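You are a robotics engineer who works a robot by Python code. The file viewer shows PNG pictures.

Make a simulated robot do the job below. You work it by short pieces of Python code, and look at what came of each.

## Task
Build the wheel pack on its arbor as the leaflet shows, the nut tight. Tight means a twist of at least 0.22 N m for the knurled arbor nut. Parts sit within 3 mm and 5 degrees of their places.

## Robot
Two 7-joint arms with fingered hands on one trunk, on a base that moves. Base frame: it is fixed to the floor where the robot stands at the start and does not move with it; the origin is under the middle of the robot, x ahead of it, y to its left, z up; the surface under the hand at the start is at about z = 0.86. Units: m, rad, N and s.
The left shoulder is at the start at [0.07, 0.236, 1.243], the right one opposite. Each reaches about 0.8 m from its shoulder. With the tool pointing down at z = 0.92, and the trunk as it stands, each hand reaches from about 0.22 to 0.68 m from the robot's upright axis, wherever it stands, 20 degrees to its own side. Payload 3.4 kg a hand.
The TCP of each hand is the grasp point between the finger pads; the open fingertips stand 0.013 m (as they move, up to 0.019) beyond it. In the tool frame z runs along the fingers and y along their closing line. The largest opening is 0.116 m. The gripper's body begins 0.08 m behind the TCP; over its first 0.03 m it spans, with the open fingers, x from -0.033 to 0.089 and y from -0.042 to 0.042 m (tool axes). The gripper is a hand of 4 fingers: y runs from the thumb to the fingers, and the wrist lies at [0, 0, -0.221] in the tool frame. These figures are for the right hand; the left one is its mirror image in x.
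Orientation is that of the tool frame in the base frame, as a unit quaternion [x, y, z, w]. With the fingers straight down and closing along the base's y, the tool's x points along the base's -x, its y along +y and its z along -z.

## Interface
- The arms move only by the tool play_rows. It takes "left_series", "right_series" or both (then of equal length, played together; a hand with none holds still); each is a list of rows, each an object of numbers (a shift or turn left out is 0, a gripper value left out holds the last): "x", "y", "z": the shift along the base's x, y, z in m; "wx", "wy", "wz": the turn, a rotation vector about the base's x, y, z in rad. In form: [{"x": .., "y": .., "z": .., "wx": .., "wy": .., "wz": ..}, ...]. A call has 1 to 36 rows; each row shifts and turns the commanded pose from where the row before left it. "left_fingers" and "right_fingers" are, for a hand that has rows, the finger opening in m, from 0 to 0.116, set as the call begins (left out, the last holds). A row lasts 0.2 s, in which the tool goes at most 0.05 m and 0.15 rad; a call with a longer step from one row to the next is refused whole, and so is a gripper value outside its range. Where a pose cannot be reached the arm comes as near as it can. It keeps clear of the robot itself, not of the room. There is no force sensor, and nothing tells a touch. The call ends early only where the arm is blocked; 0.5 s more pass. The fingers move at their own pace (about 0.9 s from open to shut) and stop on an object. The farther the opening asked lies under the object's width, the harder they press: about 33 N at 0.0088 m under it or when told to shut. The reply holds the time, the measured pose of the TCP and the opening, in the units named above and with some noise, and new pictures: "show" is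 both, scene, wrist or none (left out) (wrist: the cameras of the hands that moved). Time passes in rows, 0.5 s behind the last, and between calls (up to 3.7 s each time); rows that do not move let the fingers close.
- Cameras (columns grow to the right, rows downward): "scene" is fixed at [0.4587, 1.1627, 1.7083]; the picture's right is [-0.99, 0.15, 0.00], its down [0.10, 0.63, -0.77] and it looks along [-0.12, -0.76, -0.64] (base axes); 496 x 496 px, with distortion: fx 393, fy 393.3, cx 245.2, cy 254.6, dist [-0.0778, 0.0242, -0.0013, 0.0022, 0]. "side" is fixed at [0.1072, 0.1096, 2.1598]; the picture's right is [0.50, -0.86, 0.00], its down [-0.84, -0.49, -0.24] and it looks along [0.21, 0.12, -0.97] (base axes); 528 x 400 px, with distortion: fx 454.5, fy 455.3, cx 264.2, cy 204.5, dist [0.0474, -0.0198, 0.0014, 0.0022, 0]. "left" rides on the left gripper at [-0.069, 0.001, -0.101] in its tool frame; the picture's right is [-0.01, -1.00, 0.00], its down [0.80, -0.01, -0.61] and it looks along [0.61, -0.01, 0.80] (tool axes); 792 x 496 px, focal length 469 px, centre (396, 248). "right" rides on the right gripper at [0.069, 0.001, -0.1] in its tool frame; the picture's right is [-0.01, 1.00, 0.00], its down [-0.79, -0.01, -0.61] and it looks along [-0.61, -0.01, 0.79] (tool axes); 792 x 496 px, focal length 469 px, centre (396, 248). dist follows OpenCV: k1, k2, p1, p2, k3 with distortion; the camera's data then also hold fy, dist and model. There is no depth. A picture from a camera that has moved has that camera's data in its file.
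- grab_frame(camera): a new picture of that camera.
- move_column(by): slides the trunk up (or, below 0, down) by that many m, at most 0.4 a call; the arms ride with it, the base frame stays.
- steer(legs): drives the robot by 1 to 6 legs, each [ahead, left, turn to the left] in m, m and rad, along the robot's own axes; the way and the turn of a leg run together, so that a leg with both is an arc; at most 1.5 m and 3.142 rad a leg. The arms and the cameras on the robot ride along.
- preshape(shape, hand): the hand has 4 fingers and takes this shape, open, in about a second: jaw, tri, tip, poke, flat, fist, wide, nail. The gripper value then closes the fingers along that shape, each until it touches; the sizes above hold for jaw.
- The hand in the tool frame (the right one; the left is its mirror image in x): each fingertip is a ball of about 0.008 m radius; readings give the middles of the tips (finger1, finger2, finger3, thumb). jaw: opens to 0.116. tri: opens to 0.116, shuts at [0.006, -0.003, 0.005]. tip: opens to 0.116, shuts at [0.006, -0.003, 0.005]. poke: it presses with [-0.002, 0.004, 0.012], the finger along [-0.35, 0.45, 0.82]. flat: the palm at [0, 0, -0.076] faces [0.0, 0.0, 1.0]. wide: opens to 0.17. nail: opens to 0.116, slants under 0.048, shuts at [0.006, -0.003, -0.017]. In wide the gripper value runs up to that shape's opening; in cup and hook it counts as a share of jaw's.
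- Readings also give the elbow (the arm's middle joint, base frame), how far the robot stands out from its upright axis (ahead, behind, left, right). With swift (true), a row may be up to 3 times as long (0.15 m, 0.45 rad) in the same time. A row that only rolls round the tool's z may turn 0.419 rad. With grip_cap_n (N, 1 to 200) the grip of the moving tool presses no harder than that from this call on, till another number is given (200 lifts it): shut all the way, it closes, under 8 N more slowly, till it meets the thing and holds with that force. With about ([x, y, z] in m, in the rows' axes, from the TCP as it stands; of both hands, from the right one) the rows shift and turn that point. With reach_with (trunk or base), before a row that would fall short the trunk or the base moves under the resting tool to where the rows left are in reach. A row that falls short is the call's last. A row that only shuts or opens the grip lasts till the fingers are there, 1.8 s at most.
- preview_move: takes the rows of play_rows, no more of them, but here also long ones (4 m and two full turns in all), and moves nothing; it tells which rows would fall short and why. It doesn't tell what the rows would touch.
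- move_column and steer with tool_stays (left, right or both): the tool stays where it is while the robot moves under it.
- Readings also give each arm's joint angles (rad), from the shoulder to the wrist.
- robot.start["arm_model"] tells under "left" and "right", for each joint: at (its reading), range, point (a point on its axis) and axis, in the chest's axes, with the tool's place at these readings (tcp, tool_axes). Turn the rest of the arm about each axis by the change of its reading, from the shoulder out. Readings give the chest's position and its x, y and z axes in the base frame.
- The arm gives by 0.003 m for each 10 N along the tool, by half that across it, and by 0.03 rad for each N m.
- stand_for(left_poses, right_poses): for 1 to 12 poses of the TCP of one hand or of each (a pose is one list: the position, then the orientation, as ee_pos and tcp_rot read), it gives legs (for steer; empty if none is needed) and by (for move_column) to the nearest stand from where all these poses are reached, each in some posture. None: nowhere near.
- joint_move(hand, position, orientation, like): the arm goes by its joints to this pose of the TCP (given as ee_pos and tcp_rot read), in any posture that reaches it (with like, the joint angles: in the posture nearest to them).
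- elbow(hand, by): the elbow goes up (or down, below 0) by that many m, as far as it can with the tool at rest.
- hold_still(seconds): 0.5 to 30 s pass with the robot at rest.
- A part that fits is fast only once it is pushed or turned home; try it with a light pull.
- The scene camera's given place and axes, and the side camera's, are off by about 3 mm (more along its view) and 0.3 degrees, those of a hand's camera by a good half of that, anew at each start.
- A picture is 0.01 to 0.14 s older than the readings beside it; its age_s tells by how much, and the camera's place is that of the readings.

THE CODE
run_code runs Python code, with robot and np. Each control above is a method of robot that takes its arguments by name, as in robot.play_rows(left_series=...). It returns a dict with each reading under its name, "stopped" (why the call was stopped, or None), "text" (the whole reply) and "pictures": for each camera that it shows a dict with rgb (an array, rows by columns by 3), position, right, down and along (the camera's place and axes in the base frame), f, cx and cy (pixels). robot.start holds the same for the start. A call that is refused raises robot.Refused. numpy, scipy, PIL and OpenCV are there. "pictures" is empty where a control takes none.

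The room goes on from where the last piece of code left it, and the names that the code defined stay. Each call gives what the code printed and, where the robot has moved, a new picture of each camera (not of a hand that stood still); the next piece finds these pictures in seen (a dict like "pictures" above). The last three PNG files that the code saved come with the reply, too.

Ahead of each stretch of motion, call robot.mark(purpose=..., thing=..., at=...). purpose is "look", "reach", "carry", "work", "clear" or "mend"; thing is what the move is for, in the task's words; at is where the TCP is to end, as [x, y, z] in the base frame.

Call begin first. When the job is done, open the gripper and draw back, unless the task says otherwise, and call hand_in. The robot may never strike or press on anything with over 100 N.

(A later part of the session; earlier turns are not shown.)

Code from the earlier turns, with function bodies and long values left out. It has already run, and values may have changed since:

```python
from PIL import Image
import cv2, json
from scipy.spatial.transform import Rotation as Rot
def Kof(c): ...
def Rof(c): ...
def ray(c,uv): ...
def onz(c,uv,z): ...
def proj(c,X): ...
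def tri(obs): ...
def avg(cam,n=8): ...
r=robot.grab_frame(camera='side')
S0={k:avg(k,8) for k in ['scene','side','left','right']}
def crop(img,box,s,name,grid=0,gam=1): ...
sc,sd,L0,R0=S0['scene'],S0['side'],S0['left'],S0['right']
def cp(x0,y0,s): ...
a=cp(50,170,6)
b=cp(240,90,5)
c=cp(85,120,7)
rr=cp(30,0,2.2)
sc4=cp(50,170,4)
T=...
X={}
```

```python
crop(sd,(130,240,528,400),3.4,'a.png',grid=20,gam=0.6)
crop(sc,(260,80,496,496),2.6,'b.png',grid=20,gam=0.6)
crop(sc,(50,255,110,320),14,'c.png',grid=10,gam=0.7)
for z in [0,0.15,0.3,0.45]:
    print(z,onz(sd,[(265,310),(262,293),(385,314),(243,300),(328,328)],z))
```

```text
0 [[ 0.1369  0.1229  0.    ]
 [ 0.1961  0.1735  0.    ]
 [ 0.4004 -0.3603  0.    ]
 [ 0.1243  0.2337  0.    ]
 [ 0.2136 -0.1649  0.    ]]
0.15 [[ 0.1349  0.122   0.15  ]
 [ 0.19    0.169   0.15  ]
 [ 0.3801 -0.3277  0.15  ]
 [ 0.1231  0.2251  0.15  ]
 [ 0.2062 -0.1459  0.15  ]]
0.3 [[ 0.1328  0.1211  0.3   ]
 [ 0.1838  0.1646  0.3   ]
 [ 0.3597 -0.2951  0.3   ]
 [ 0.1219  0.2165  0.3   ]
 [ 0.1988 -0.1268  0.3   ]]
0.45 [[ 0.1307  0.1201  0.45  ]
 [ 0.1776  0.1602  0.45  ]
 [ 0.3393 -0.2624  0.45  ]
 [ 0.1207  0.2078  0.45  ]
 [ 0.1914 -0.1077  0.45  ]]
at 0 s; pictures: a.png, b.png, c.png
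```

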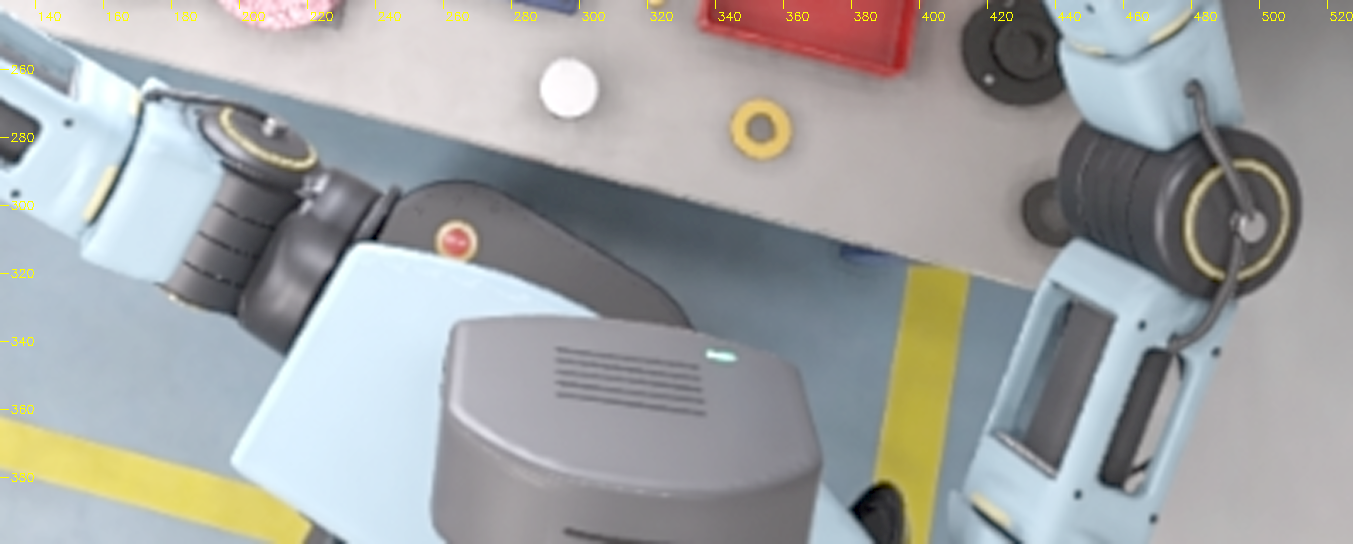

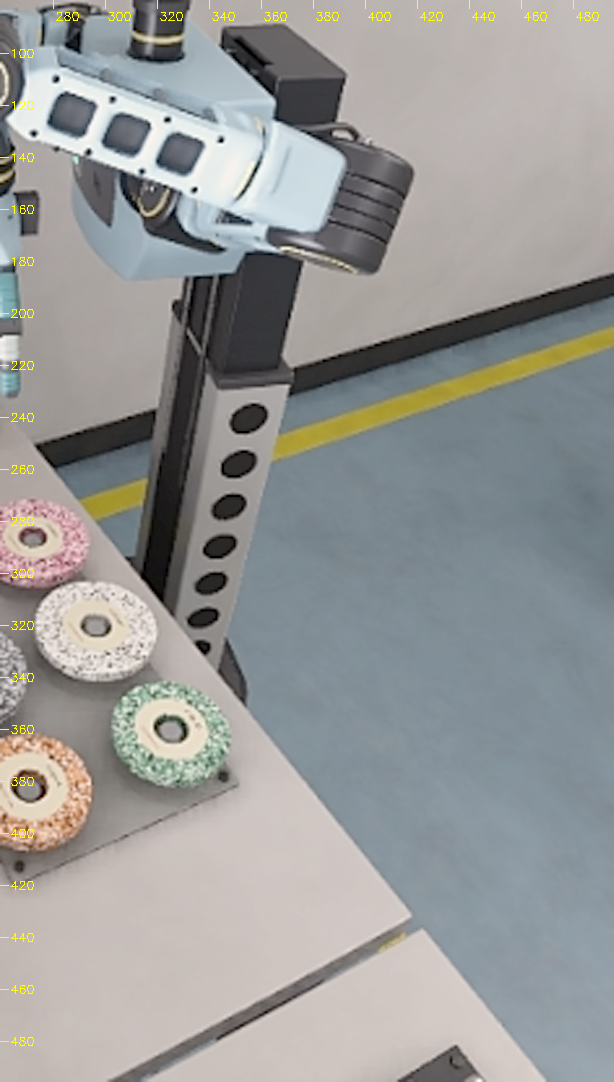

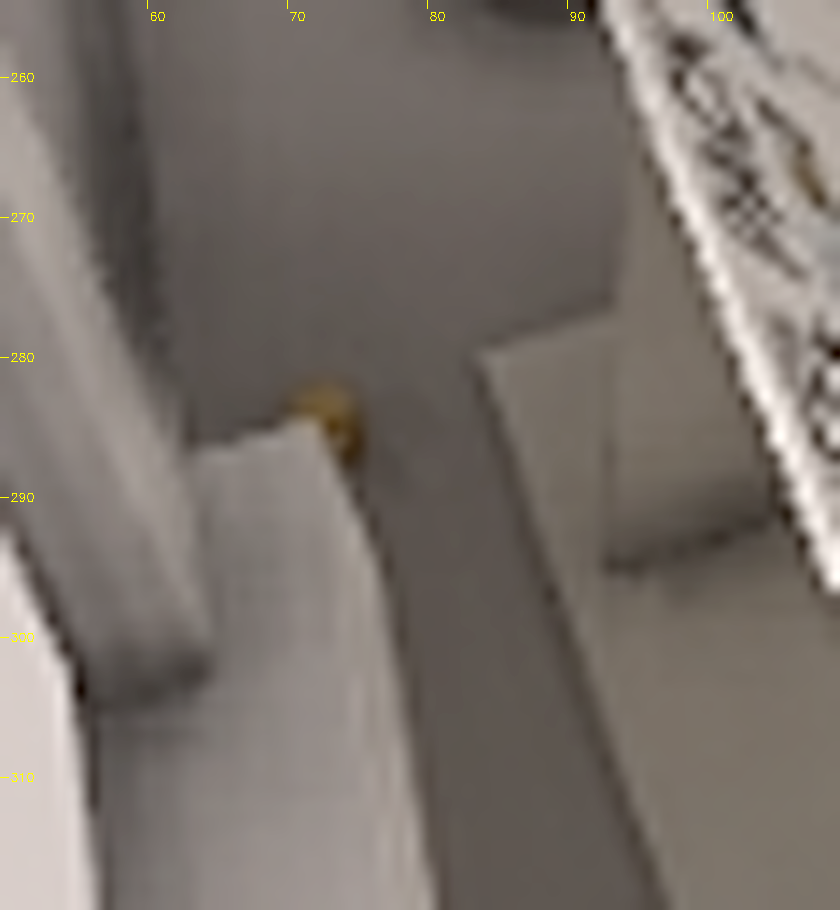

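```python
TH=np.radians(15.6)
UH=np.array([np.cos(TH),np.sin(TH),0]);VH=np.array([-np.sin(TH),np.cos(TH),0]);ZH=np.array([0,0,1.])
def buv(p): p=np.array(p);return np.stack([p@UH,p@VH,p[...,2]],-1)
def bxy(u,v,z): return u*UH+v*VH+z*ZH
f=cp(260,80,2.6)
print('right wall',buv(onz(sc,[f(613,298),f(60,465)],0.0)))
print('sill',[buv(tri([(sc,(71.3,285)),(sd,(305,55))])[0])])
print('edge',buv(onz(sd,[b(0,920),b(930,1172)],0.86)),buv(onz(sc,[f(412,915),f(30,455)],0.86)))
def ori(hand,az,t,roll=0):
    az=np.radians(az);t=np.radians(t)
    z=np.array([np.sin(t)*np.cos(az),np.sin(t)*np.sin(az),-np.cos(t)])
    n=np.array([np.cos(t)*np.cos(az),np.cos(t)*np.sin(az),np.sin(t)])
    x=n if hand=='right' else -n
    return Rot.from_matrix(np.c_[x,np.cross(z,x),z])*Rot.from_rotvec([0,0,np.radians(roll)])
ST=dict(robot.start)
CMD={h:[np.array(ST[h+'_ee_pos']),Rot.from_quat(ST[h+'_tcp_rot'])] for h in ['left','right']}
AM=robot.start['arm_model']
def fk(hand,q,chest=None):
    m=AM[hand]; R=np.eye(3);p=np.zeros(3);pts=[]
    for i in range(7):
        ax=np.array(m['axis'][i]);ax=ax/np.linalg.norm(ax);pt=np.array(m['point'][i])
        pts.append(R@pt+p)
        Ri=Rot.from_rotvec(ax*(q[i]-m['at'][i])).as_matrix()
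        p=p+R@(pt-Ri@pt);R=R@Ri
    tcp=R@np.array(m['tcp'])+p; Rt=R@np.array(m['tool_axes']).T
    if chest is None: chest=(np.array(ST['chest position']),np.array(ST['chest axes']).T)
    cpos,cR=chest
    return cR@tcp+cpos,cR@Rt,np.array(pts)@cR.T+cpos
for h in ['left','right']:
    print(fk(h,ST[h+'_joint angles']))
def mkpath(p0,R0,wps,vmax=0.04,wmax=0.12,n=None,ease=True):
    # waypoints (p,R[,blend]) -> list of poses, corners rounded, eased ends
    P=[np.array(p0,float)]+[np.array(w[0],float) for w in wps]
    Rs=[R0]
    for w in wps: Rs.append(w[1] if (len(w)>1 and w[1] is not None) else Rs[-1])
    L=[max(np.linalg.norm(P[i+1]-P[i])/vmax,(Rs[i+1]*Rs[i].inv()).magnitude()/wmax,1e-6) for i in range(len(wps))]
    cum=np.r_[0,np.cumsum(L)];tot=cum[-1]
    def at(s):
        s=min(max(s,0),tot);i=min(np.searchsorted(cum,s,side='right')-1,len(L)-1);f=(s-cum[i])/L[i]
        return P[i]+f*(P[i+1]-P[i]),Rot.from_rotvec(f*(Rs[i+1]*Rs[i].inv()).as_rotvec())*Rs[i]
    if n is None: n=int(np.ceil(tot))+(2 if ease and tot>1.5 else (1 if ease and tot>0.3 else 0))
    n=max(n,1)
    w=np.ones(n)
    if ease and n>=4: w[0]=0.5;w[-1]=0.35;w[-2]=0.8
    elif ease and n>=2: w[-1]=0.6
    s=np.cumsum(w)/w.sum()*tot
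    return [at(x) for x in s]
def torows(p0,R0,poses):
    rows=[]
    for p,R in poses:
        d=p-p0;w=(R*R0.inv()).as_rotvec()
        rows.append(dict(x=float(d[0]),y=float(d[1]),z=float(d[2]),wx=float(w[0]),wy=float(w[1]),wz=float(w[2])))
        p0,R0=p,R
    return rows
def meas(h): return np.array(ST[h+'_ee_pos']),Rot.from_quat(ST[h+'_tcp_rot'])
def rep(h):
    p,R=meas(h)
    print(h,'pos',p,'err mm',np.round((p-CMD[h][0])*1e3,1),'rot err deg',np.round(np.degrees((R*CMD[h][1].inv()).as_rotvec()),2),'grip',ST[h+'_grip_width'],'q',np.round(ST[h+'_joint angles'],2),'elbow',ST[h+'_elbow'])
def upd(r):
    global ST
    ST.update({k:v for k,v in r.items() if k!='pictures'})
    if r.get('stopped'): print('STOPPED',r['stopped'])
    return r
def prev(left=None,right=None,**kw):
    a={}
    for h,w in (('left',left),('right',right)):
        if w is not None:
            ps=[(np.array(x[0],float),x[1]) for x in w]
            a[h+'_series']=torows(*CMD[h],ps)
    r=robot.preview_move(**a,**kw);print(r['text']);return r
def play(poses,fingers={},**kw):
    n=max(len(v) for v in poses.values())
    for h in poses:
        poses[h]=list(poses[h])+[poses[h][-1]]*(n-len(poses[h]))
    first=True
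    for i in range(0,n,36):
        a={}
        for h,ps in poses.items():
            a[h+'_series']=torows(*CMD[h],ps[i:i+36])
            if first and fingers.get(h) is not None: a[h+'_fingers']=float(fingers[h])
        r=upd(robot.play_rows(**a,**kw));first=False
        if r.get('stopped'):
            print(r['text'])
            for h in poses: CMD[h]=list(meas(h))
            raise RuntimeError('stopped')
        for h,ps in poses.items(): CMD[h]=list(ps[i:i+36][-1])
    for h in poses: rep(h)
    return r
def go(h,wps,f=None,vmax=0.04,wmax=0.12,n=None,**kw):
    return play({h:mkpath(*CMD[h],wps,vmax,wmax,n)},{h:f},**kw)
prev(left=[([0.486,0.36,1.215],ori('left',10,80))])
```

```text
right wall [[-2.3933 -0.7268  0.    ]
 [-0.3085 -0.7362  0.    ]]
sill [array([0.8667, 0.1466, 0.9991])]
edge [[ 0.2306  0.1744  0.86  ]
 [ 0.2293 -0.3545  0.86  ]] [[0.2372 0.7878 0.86  ]
 [0.2525 0.1023 0.86  ]]
(array([0.3391, 0.4637, 1.2497]), array([[-1.    , -0.0011,  0.0002],
       [-0.0011,  1.    ,  0.0019],
       [-0.0002,  0.0019, -1.    ]]), array([[0.0697, 0.1691, 1.2445],
       [0.0697, 0.236 , 1.2446],
       [0.0579, 0.311 , 1.2755],
       [0.0565, 0.4858, 1.3588],
       [0.1469, 0.4961, 1.4031],
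       [0.3391, 0.4633, 1.4711],
       [0.3391, 0.4634, 1.4161]]))
(array([0.4766, 0.03  , 1.2072]), array([[-1.    ,  0.    ,  0.0033],
       [ 0.    ,  1.    ,  0.0004],
       [-0.0033,  0.0004, -1.    ]]), array([[ 0.0697, -0.1693,  1.2446],
       [ 0.0697, -0.2362,  1.2446],
       [ 0.1507, -0.236 ,  1.2576],
       [ 0.3378, -0.2092,  1.2994],
       [ 0.3999, -0.1403,  1.3402],
       [ 0.4759,  0.0299,  1.4286],
       [ 0.4761,  0.03  ,  1.3736]]))
left hand would fall short: row 1 (row 1: joint 4 at its end (1 is at the shoulder); short by 0.036 m and 0.279 rad; the last pose is in reach with the trunk moved by -0.1 m; with reach_with the robot looks for a place from which the rows are in reach)
left fingertips at the last pose, as now bent (base frame): [[0.482, 0.425, 1.233], [0.475, 0.424, 1.195], [0.498, 0.294, 1.195], [0.505, 0.295, 1.233]]
at 0 s; pictures: scene, side
```

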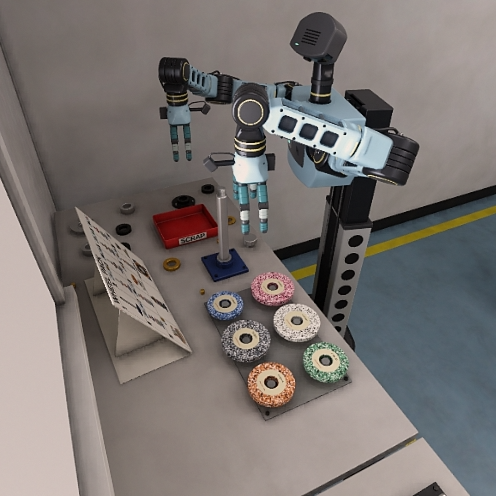

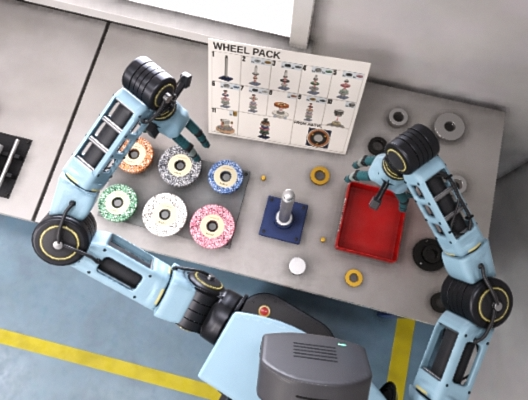

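```python
CAMT={}
for h in ['left','right']:
    c=S0[h];p,R=CMD[h]
    CAMT[h]=(R.inv().apply(c['position']-p),Rof(c)@R.as_matrix())
    print(h,CAMT[h])
def vcam(h,p,R):
    t,M=CAMT[h];A=M@R.as_matrix().T
    return dict(position=p+R.apply(t),right=A[0],down=A[1],along=A[2],f=468.8,cx=396.,cy=248.)
mask=np.zeros((496,792),np.uint8)
cv2.fillPoly(mask,[np.array([(0,235),(62,150),(100,115),(160,130),(150,240),(200,250),(195,400),(230,496),(0,496)]),np.array([(792,170),(735,150),(690,110),(635,125),(640,235),(595,245),(595,400),(565,496),(792,496)])],1)
g=np.array([[X['leafTL']*(1-s)*(1-t)+X['leafTR']*s*(1-t)+X['leafBL']*(1-s)*t+X['leafBR']*s*t for s in np.linspace(.05,.97,11)] for t in np.linspace(.12,.95,8)])
G=g.reshape(-1,3)
rng=np.random.default_rng(0);res=[]
SH={'right':np.array([0.07,-0.236,1.2445]),'left':np.array([0.07,0.236,1.2445])}
for i in range(40000):
    az=rng.uniform(5,60);t=rng.uniform(55,95);p=rng.uniform([0.4,0.15,1.12],[0.62,0.36,1.32])
    R=ori('right',az,t);w=p+R.apply([0,0,-.221])
    if np.linalg.norm(w-SH['right'])>0.555: continue
    # clear of arbor top
    ax=np.array([p+R.apply([0,0,-s]) for s in np.linspace(0,.25,8)])
    if np.min(np.linalg.norm(ax-[0.376,0.2,1.14],axis=1))<0.1: continue
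    c=vcam('right',p,R);q=(G-c['position'])@Rof(c).T;uv=q[:,:2]/q[:,2:]*468.8+[396,248]
    ok=(uv[:,0]>2)&(uv[:,0]<789)&(uv[:,1]>2)&(uv[:,1]<493)
    ok[ok]=mask[uv[ok,1].astype(int),uv[ok,0].astype(int)]==0
    U=uv.reshape(8,11,2);dv=np.linalg.norm(np.diff(U,axis=0),axis=2);du=np.linalg.norm(np.diff(U,axis=1),axis=2)
    res.append((ok.mean(),dv.mean(),du.mean(),az,t,*p))
res=np.array(res);k=res[:,0]>0.985;rs=res[k];print(rs[np.argsort(-rs[:,1]*rs[:,2])][:8])
k=res[:,0]>0.93;rs=res[k];print(rs[np.argsort(-rs[:,1]*rs[:,2])][:8])
```

```text
left (array([-0.0706, -0.0005, -0.0995]), array([[-0.0091, -1.    , -0.0028],
       [ 0.7956, -0.0055, -0.6058],
       [ 0.6057, -0.0077,  0.7956]]))
right (array([ 0.0699,  0.0013, -0.1003]), array([[-0.0098,  1.    , -0.0015],
       [-0.7947, -0.0087, -0.6069],
       [-0.6069, -0.0047,  0.7948]]))
[[ 0.9886 40.8763 41.5366 48.2992 80.8624  0.5151  0.1632  1.1636]
 [ 0.9886 38.1971 43.0905 30.5321 68.8666  0.4771  0.2435  1.2162]
 [ 0.9886 37.2411 43.4578 23.3045 62.6509  0.4792  0.2795  1.2341]
 [ 0.9886 37.0096 43.6638 16.1806 62.6188  0.4746  0.3141  1.2358]
 [ 0.9886 38.4549 41.9953 11.9299 74.4681  0.4079  0.3102  1.1973]
 [ 0.9886 37.4847 42.9059 39.7084 67.8108  0.5278  0.2154  1.2221]
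 [ 0.9886 39.9553 40.2046 52.6145 80.042   0.5399  0.1525  1.174 ]
 [ 0.9886 36.5203 43.6804 21.0493 58.2541  0.4907  0.2902  1.2444]]
[[ 0.9318 44.284  47.6478 48.9404 78.0016  0.5443  0.2162  1.163 ]
 [ 0.9318 42.583  48.6144 19.988  64.693   0.4944  0.2828  1.1911]
 [ 0.9432 44.5268 45.862  48.9052 80.5105  0.5418  0.1902  1.1495]
 [ 0.9318 43.7962 46.0601 52.322  80.1239  0.5359  0.2029  1.1598]
 [ 0.9318 41.457  48.5725 27.8517 63.4821  0.5236  0.267   1.199 ]
 [ 0.9318 44.3517 45.0955 56.0519 82.3335  0.5351  0.1874  1.1476]
 [ 0.9432 41.9457 47.5769 22.4449 66.5346  0.4866  0.279   1.1925]
 [ 0.9318 41.4848 47.4161 16.6913 65.5593  0.4784  0.3093  1.1973]]
at 0 s; pictures: none, as the robot has not moved
```

```python
tgt=(np.array([0.528,0.215,1.215]),ori('right',40,68))
ps=mkpath(*CMD['right'],[tgt],wmax=0.135)
print(len(ps))
r=prev(right=ps)
if 'fall short' not in r['text']:
    robot.mark(purpose='look',thing='leaflet',at=tgt[0].tolist())
    play({'right':ps})
    LF=avg('right',6)
    src=np.float32([proj(LF,X[k]) for k in ['leafTL','leafTR','leafBR','leafBL']]);print(src)
    Hm=cv2.getPerspectiveTransform(src,np.float32([[30,30],[1710,30],[1710,1250],[30,1250]]))
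    LFr=cv2.warpPerspective(LF['rgb'],Hm,(1740,1280),flags=cv2.INTER_CUBIC)
    Image.fromarray(LFr).save('a.png')
```

```text
22
every row is in reach
right fingertips at the last pose, as now bent (base frame): [[0.577, 0.172, 1.231], [0.566, 0.162, 1.196], [0.482, 0.264, 1.196], [0.492, 0.273, 1.231]]
right pos [0.5264 0.2156 1.2159] err mm [-1.6  0.6  0.9] rot err deg [-0.18  0.15  0.12] grip 0.1159 q [ 1.23 -0.08 -1.09  1.63  0.38 -1.2   2.35] elbow [0.3298, -0.1892, 1.1612]
[[124.7167 -57.9188]
 [693.3423  53.8546]
 [541.2954 388.8623]
 [160.5945 262.6326]]
at 6 s; pictures: scene, right, side, a.png
```

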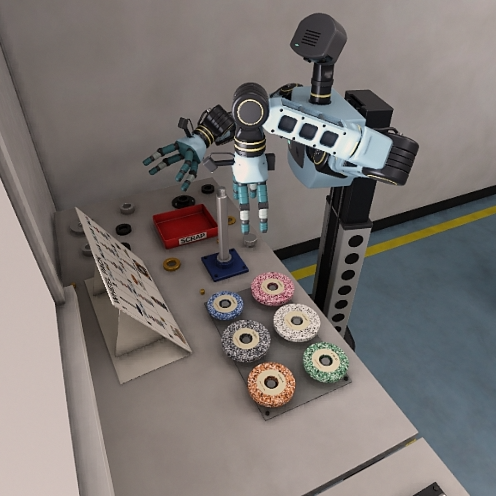

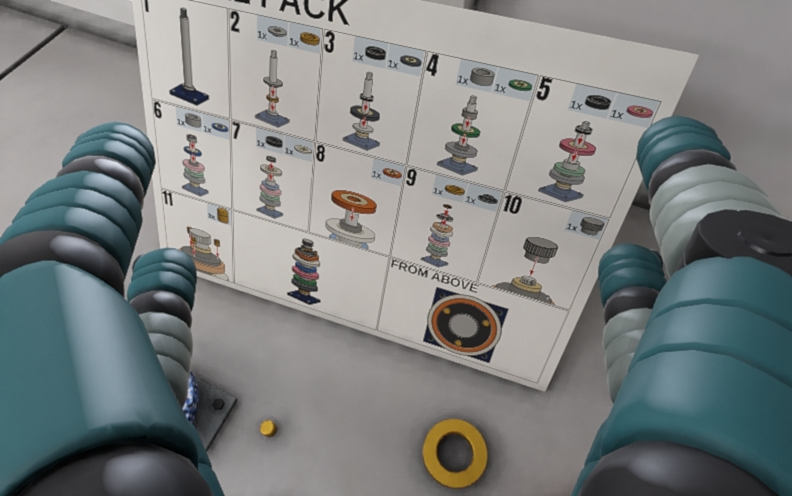

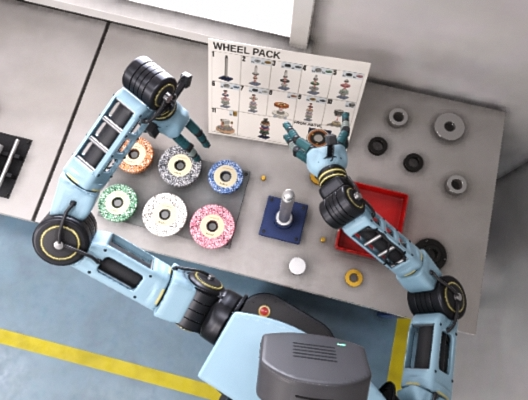

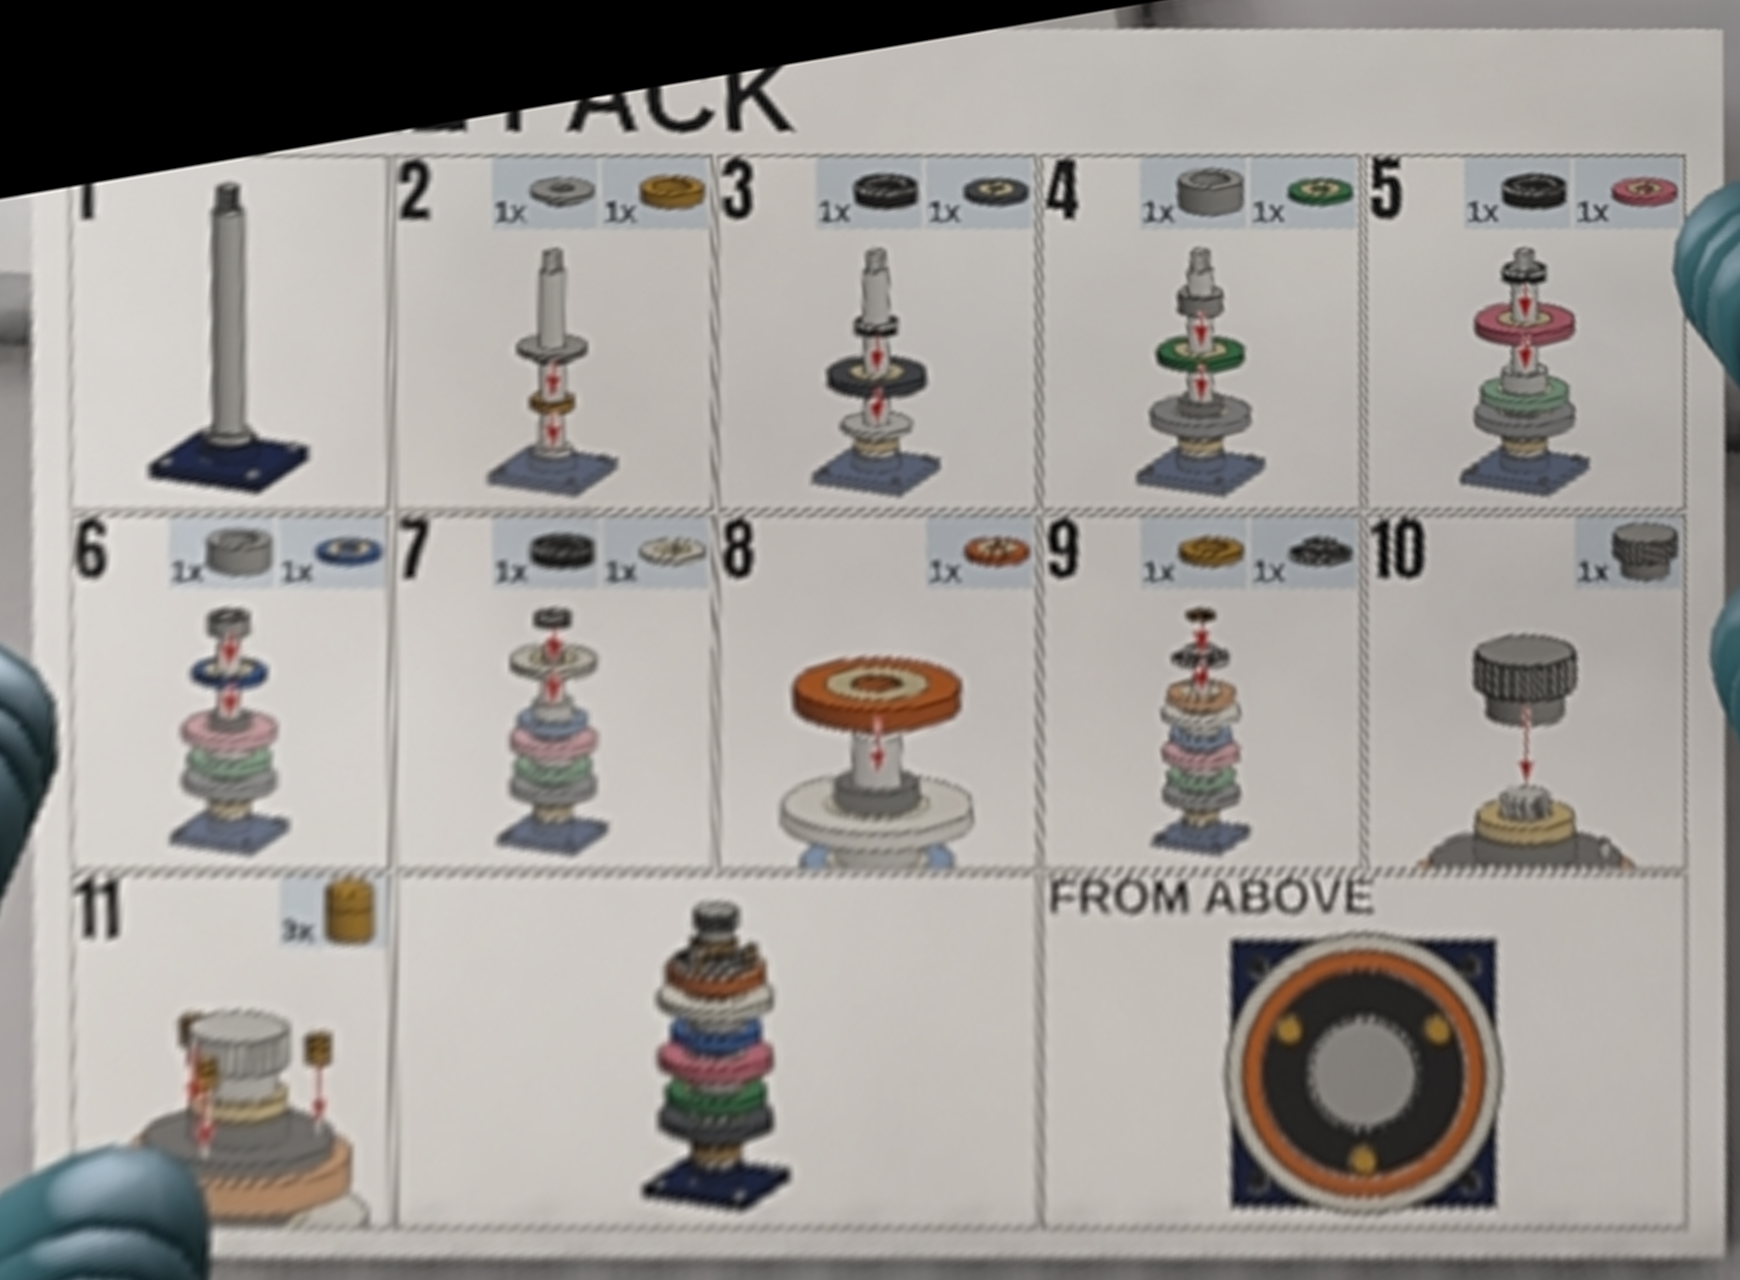

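```python
crop(LFr,(390,150,1690,510),1.4,'a.png')
crop(LFr,(1040,510,1690,1230),2,'b.png',gam=0.7)
S1={k:avg(k,8) for k in ['scene','side']}
crop(S1['side'],(340,90,490,325),5,'c.png',grid=10,gam=0.6)
```

```text
at 6 s; pictures: a.png, b.png, c.png
```

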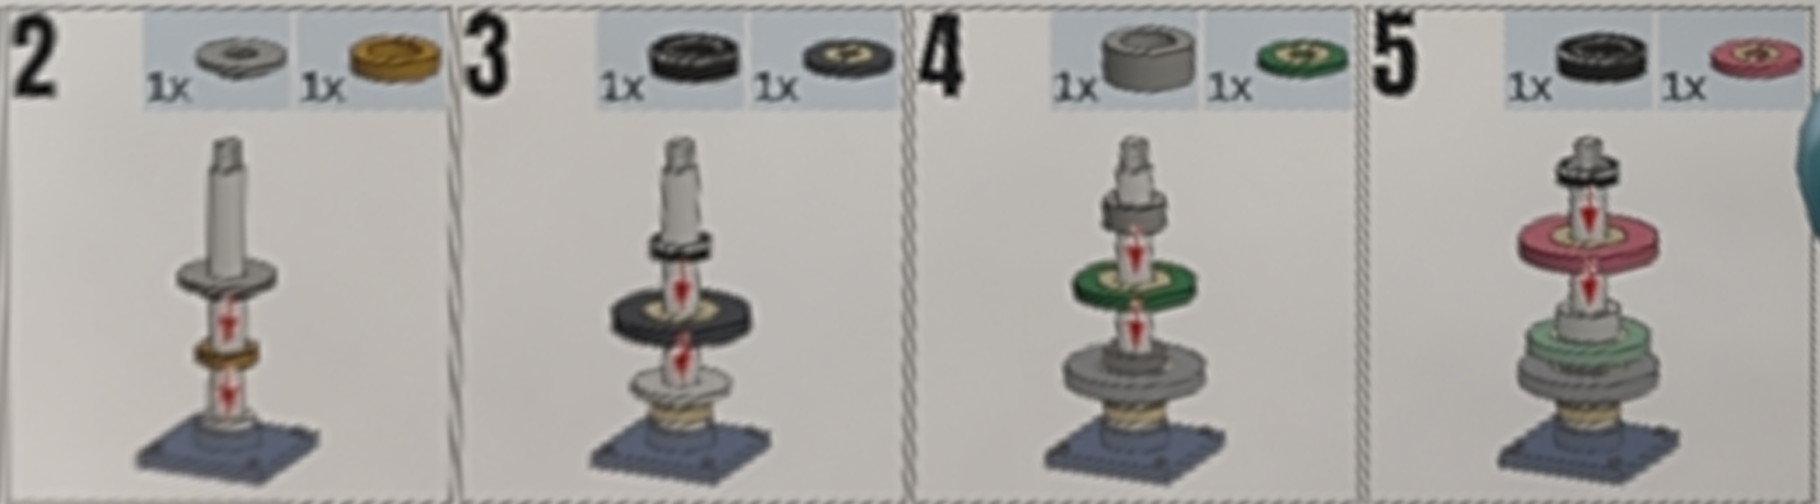

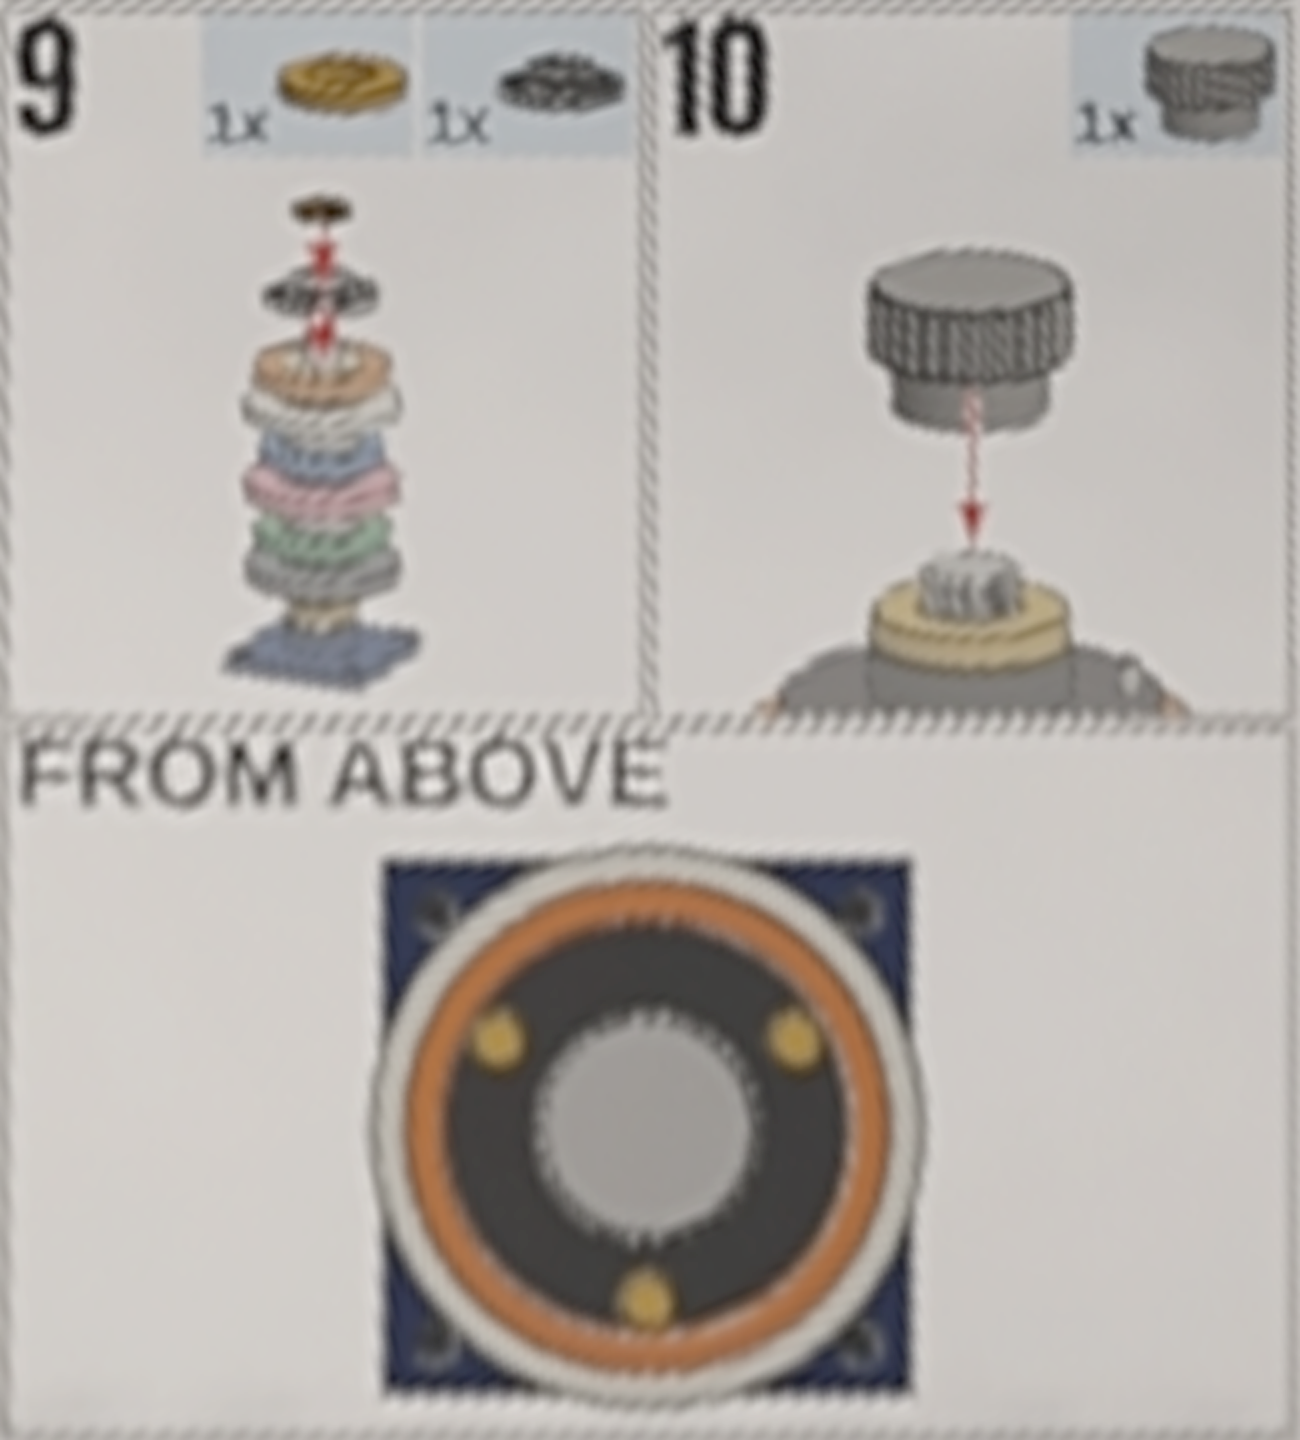

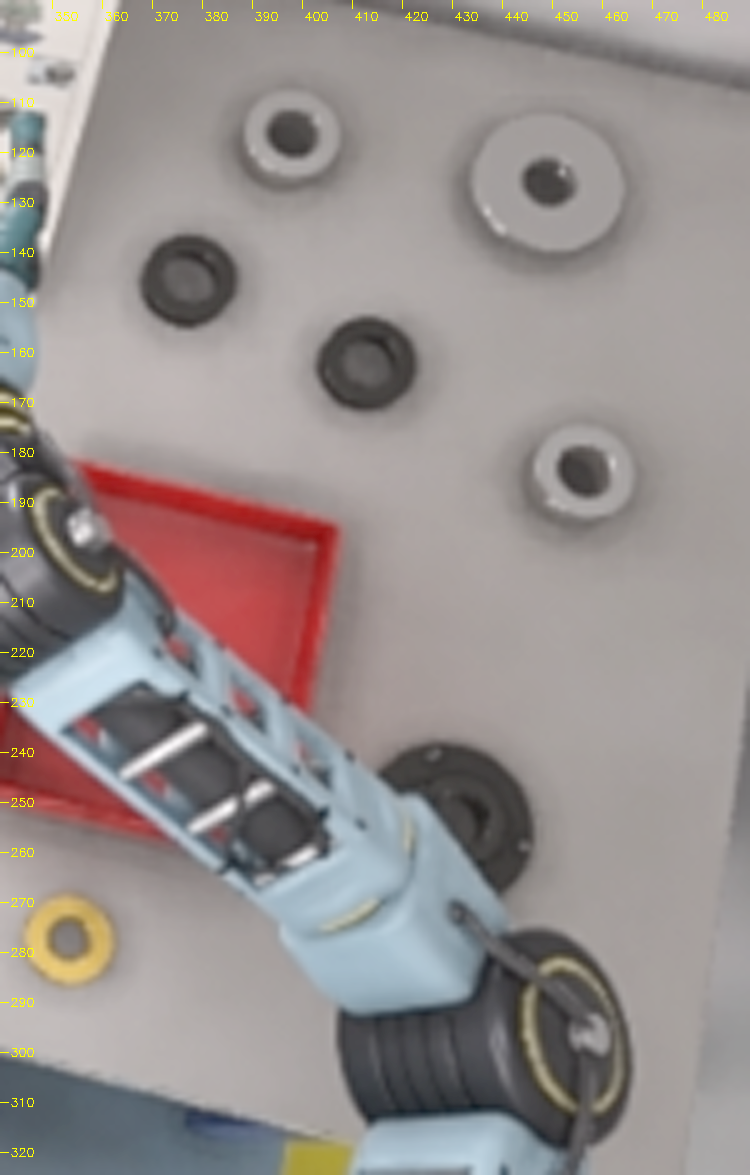

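```python
from scipy.optimize import least_squares
from scipy.ndimage import map_coordinates, gaussian_filter, gaussian_filter1d
def circ(C,r,n=72,R=None,a0=0,a1=360):
    a=np.radians(np.linspace(a0,a1,n,endpoint=(a1-a0)<360));q=np.c_[r*np.cos(a),r*np.sin(a),0*a]
    if R is not None:q=R.apply(q)
    return np.array(C)+q
def overlay(c,curves,name,s=5,pad=25,box=None,gam=1,grid=0):
    uvs=[proj(c,np.atleast_2d(k)) for k in curves]
    if box is None:
        al=np.vstack(uvs);box=(max(al[:,0].min()-pad,0),max(al[:,1].min()-pad,0),al[:,0].max()+pad,al[:,1].max()+pad)
    box=[int(v) for v in box]
    im=crop(c,box,s,None,gam=gam,grid=grid)
    cols=[(255,0,0),(0,255,0),(0,128,255),(255,0,255),(0,255,255),(255,255,0)]
    for i,uv in enumerate(uvs):
        for u,v in uv: cv2.circle(im,(int((u-box[0]+.5)*s),int((v-box[1]+.5)*s)),1 if len(uv)>5 else 3,cols[i%6],-1)
    if name: Image.fromarray(im).save(name)
    return im
def tile(ims,name,cols=None):
    cols=cols or len(ims);H=max(i.shape[0] for i in ims);W=max(i.shape[1] for i in ims);rows=-(-len(ims)//cols)
    o=np.zeros((H*rows,W*cols,3),np.uint8)
    for k,i in enumerate(ims): o[k//cols*H:k//cols*H+i.shape[0],k%cols*W:k%cols*W+i.shape[1]]=i
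    Image.fromarray(o).save(name)
def edges(c,pts,w=3,sig=0.7,fn=None,sign=0):
    # strongest edge across the projected curve pts
    uv=proj(c,pts);t=np.gradient(uv,axis=0);t/=np.linalg.norm(t,axis=1)[:,None];nn=np.c_[t[:,1],-t[:,0]]
    s=np.arange(-w,w+.01,.25);im=c['rgb'].astype(float)
    im=fn(im)[...,None] if fn else im
    Pp=uv[:,None]+nn[:,None]*s[None,:,None]
    v=np.stack([map_coordinates(im[...,k],[Pp[...,1],Pp[...,0]],order=1,mode='nearest') for k in range(im.shape[2])],-1)
    gq=gaussian_filter1d(v,sig*4,axis=1,order=1,mode='nearest')
    gq=np.linalg.norm(gq,axis=2) if sign==0 else sign*gq[...,0]
    k=gq.argmax(1);ok=(k>0)&(k<len(s)-1)
    return (uv+nn*s[k][:,None])[ok],gq.max(1)[ok]*4
def cres(c,uv,C,r,R=None):
    nrm=ZH if R is None else R.apply(ZH)
    v=ray(c,uv);p=np.array(c['position']);d=((C-p)@nrm)/(v@nrm);q=p+v*d[:,None]-C
    rad=q/np.linalg.norm(q,axis=1)[:,None]
    a=proj(c,C+rad*r);b_=proj(c,C+rad*r+np.cross(nrm,rad)*1e-4);t=b_-a;t/=np.linalg.norm(t,axis=1)[:,None]
    return (uv-a)[:,0]*t[:,1]-(uv-a)[:,1]*t[:,0]
def arc(c,C,side,half=85):
    d=np.array(c['position'])-C;a=np.degrees(np.arctan2(d[1],d[0]))+(180 if side=='far' else 0);return a-half,a+half
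def fitring(cams,C,ro,ri,h,free=('x','y'),w=3,it=3,fn=None,verbose=True):
    # C = centre of top face; uses silhouette edges: outer top far, outer bottom near, inner top near
    v=dict(x=C[0],y=C[1],z=C[2],ro=ro,ri=ri,h=h)
    def parts(v,c):
        Ct=np.array([v['x'],v['y'],v['z']]);o=[(Ct,v['ro'],arc(c,Ct,'far'))]
        if v['h'] is not None:o.append((Ct-ZH*v['h'],v['ro'],arc(c,Ct,'near',75)))
        if v['ri']:o.append((Ct,v['ri'],arc(c,Ct,'near')))
        return o
    for i in range(it):
        E=[[edges(c,circ(Cc,r,40,None,*a),w if i<it-1 else min(w,2),fn=fn)[0] for Cc,r,a in parts(v,c)] for c in cams]
        def f(x):
            vv=dict(v);vv.update(zip(free,x))
            return np.concatenate([cres(c,e,Cc,r) for c,Ec in zip(cams,E) for e,(Cc,r,a) in zip(Ec,parts(vv,c)) if len(e)])
        s=least_squares(f,[v[k] for k in free],loss='cauchy',f_scale=0.5,x_scale=1e-3);v.update(zip(free,s.x))
    if verbose:print({k:(round(float(x),4) if x is not None else None) for k,x in v.items()},'med res',round(float(np.median(np.abs(s.fun))),2),len(s.fun))
    v['C']=np.array([v['x'],v['y'],v['z']]);return v
def showring(c,v,s=5,gam=1,pad=12):
    cs=[circ(v['C'],v['ro'])]
    if v['ri']:cs.append(circ(v['C'],v['ri'],48))
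    if v['h']:cs.append(circ(v['C']-ZH*v['h'],v['ro'],30,None,*arc(c,v['C'],'near')))
    return overlay(c,cs,None,s,pad=pad,gam=gam)
C=tri([(LF,(455,452)),(R0,rr(1147,174))]);print(C)
v=fitring([LF,R0],C[0],0.028,0.016,0.012,free=('x','y','z','ro','ri','h'))
tile([showring(c,v,s) for c,s in [(LF,6),(R0,6),(sd,12),(sc,12)]],'a.png',2)
print(tri([(LF,(268,426.5)),(sc,cp(50,170,6)(914,724)),(sd,b(117,437))]))
ims=[]
for k,ro,h,z in [('flangeS',0.045,0.006,0.88),('silver2',0.028,0.024,0.884),('black2',0.028,0.013,0.873)]:
    uv=T[k][-1][1];C=onz(R0,uv,z);v=fitring([R0],C,ro,0.015,h,free=('x','y','ro','ri','h'));ims.append(showring(R0,v,6,0.6))
tile(ims,'b.png')
```

```text
(array([0.5454, 0.1692, 0.8819]), [array([-0.4,  0.2]), array([-0.2,  0.4])])
{'x': 0.5464, 'y': 0.1694, 'z': 0.8827, 'ro': 0.0268, 'ri': 0.0164, 'h': 0.0119} med res 0.25 240
(array([0.4564, 0.3129, 0.8701]), [array([-1.5, -0.7]), array([1. , 0.4]), array([ 1.3, -0.6])])
{'x': 0.8802, 'y': -0.0904, 'z': 0.88, 'ro': 0.0434, 'ri': 0.0165, 'h': 0.0022} med res 0.11 120
{'x': 0.83, 'y': 0.0567, 'z': 0.884, 'ro': 0.0279, 'ri': 0.0164, 'h': 0.0238} med res 0.02 120
{'x': 0.7214, 'y': 0.0671, 'z': 0.873, 'ro': 0.0281, 'ri': 0.0162, 'h': 0.0124} med res 0.02 120
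at 6 s; pictures: a.png, b.png
```

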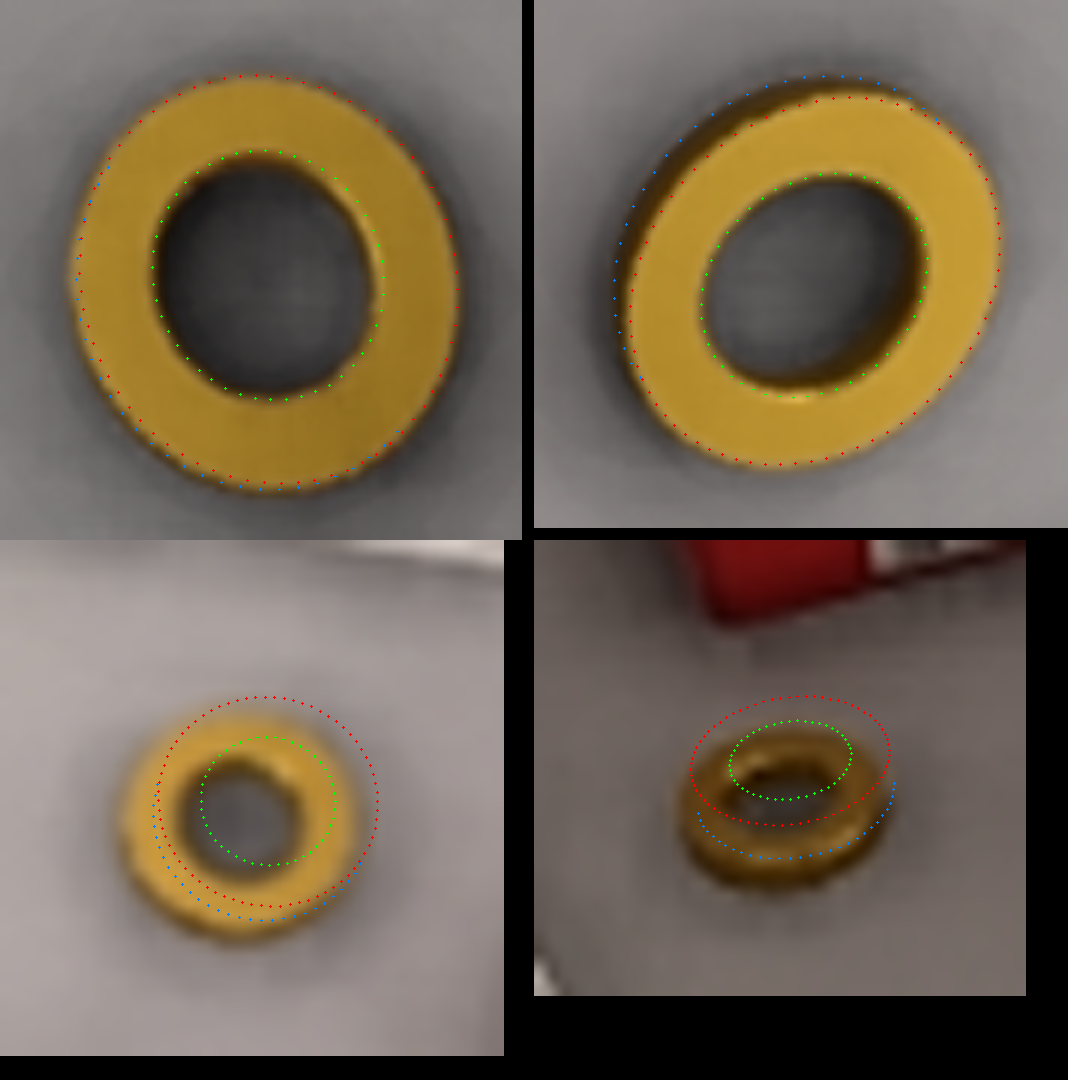

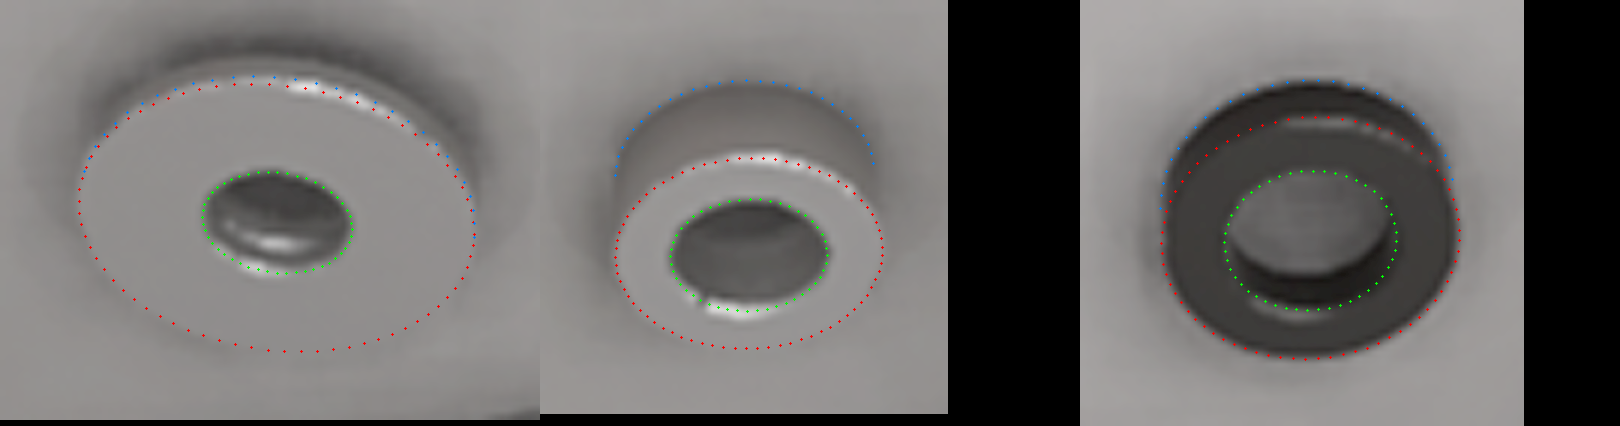

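```python
for i in range(3):
    c=robot.grab_frame(camera='right')['pictures']['right'];print(c['position'],c['along'],c['right'],c['age_s'])
p,R=meas('right');print(vcam('right',p,R))
tile([crop(LF,(170,360,300,470),6,None,grid=10,gam=0.7),crop(LF,(640,20,770,130),6,None,grid=10),crop(LF,(490,330,620,440),6,None,grid=10),crop(LF,(170,220,300,330),6,None,grid=10)],'a.png',2)
tile([crop(L0,(610,0,792,110),6,None,grid=10,gam=0.7),crop(R0,(40,0,222,110),6,None,grid=10,gam=0.5)],'b.png',1)
crop(S1['scene'],(195,175,355,425),5,'c.png',grid=10,gam=0.7)
```

```text
[0.4742 0.1716 1.3162] [ 0.3865  0.3294 -0.8614] [ 0.6406 -0.7678 -0.0061] 0.109
[0.4742 0.1716 1.3162] [ 0.3865  0.3294 -0.8614] [ 0.6406 -0.7678 -0.0061] 0.109
[0.4742 0.1716 1.3162] [ 0.3865  0.3294 -0.8614] [ 0.6406 -0.7678 -0.0061] 0.109
{'position': array([0.4764, 0.1719, 1.3186]), 'right': array([ 0.6404, -0.768 , -0.0077]), 'down': array([-0.6649, -0.5494, -0.5061]), 'along': array([ 0.3844,  0.3293, -0.8624]), 'f': 468.8, 'cx': 396.0, 'cy': 248.0}
at 6 s; pictures: a.png, b.png, c.png
```

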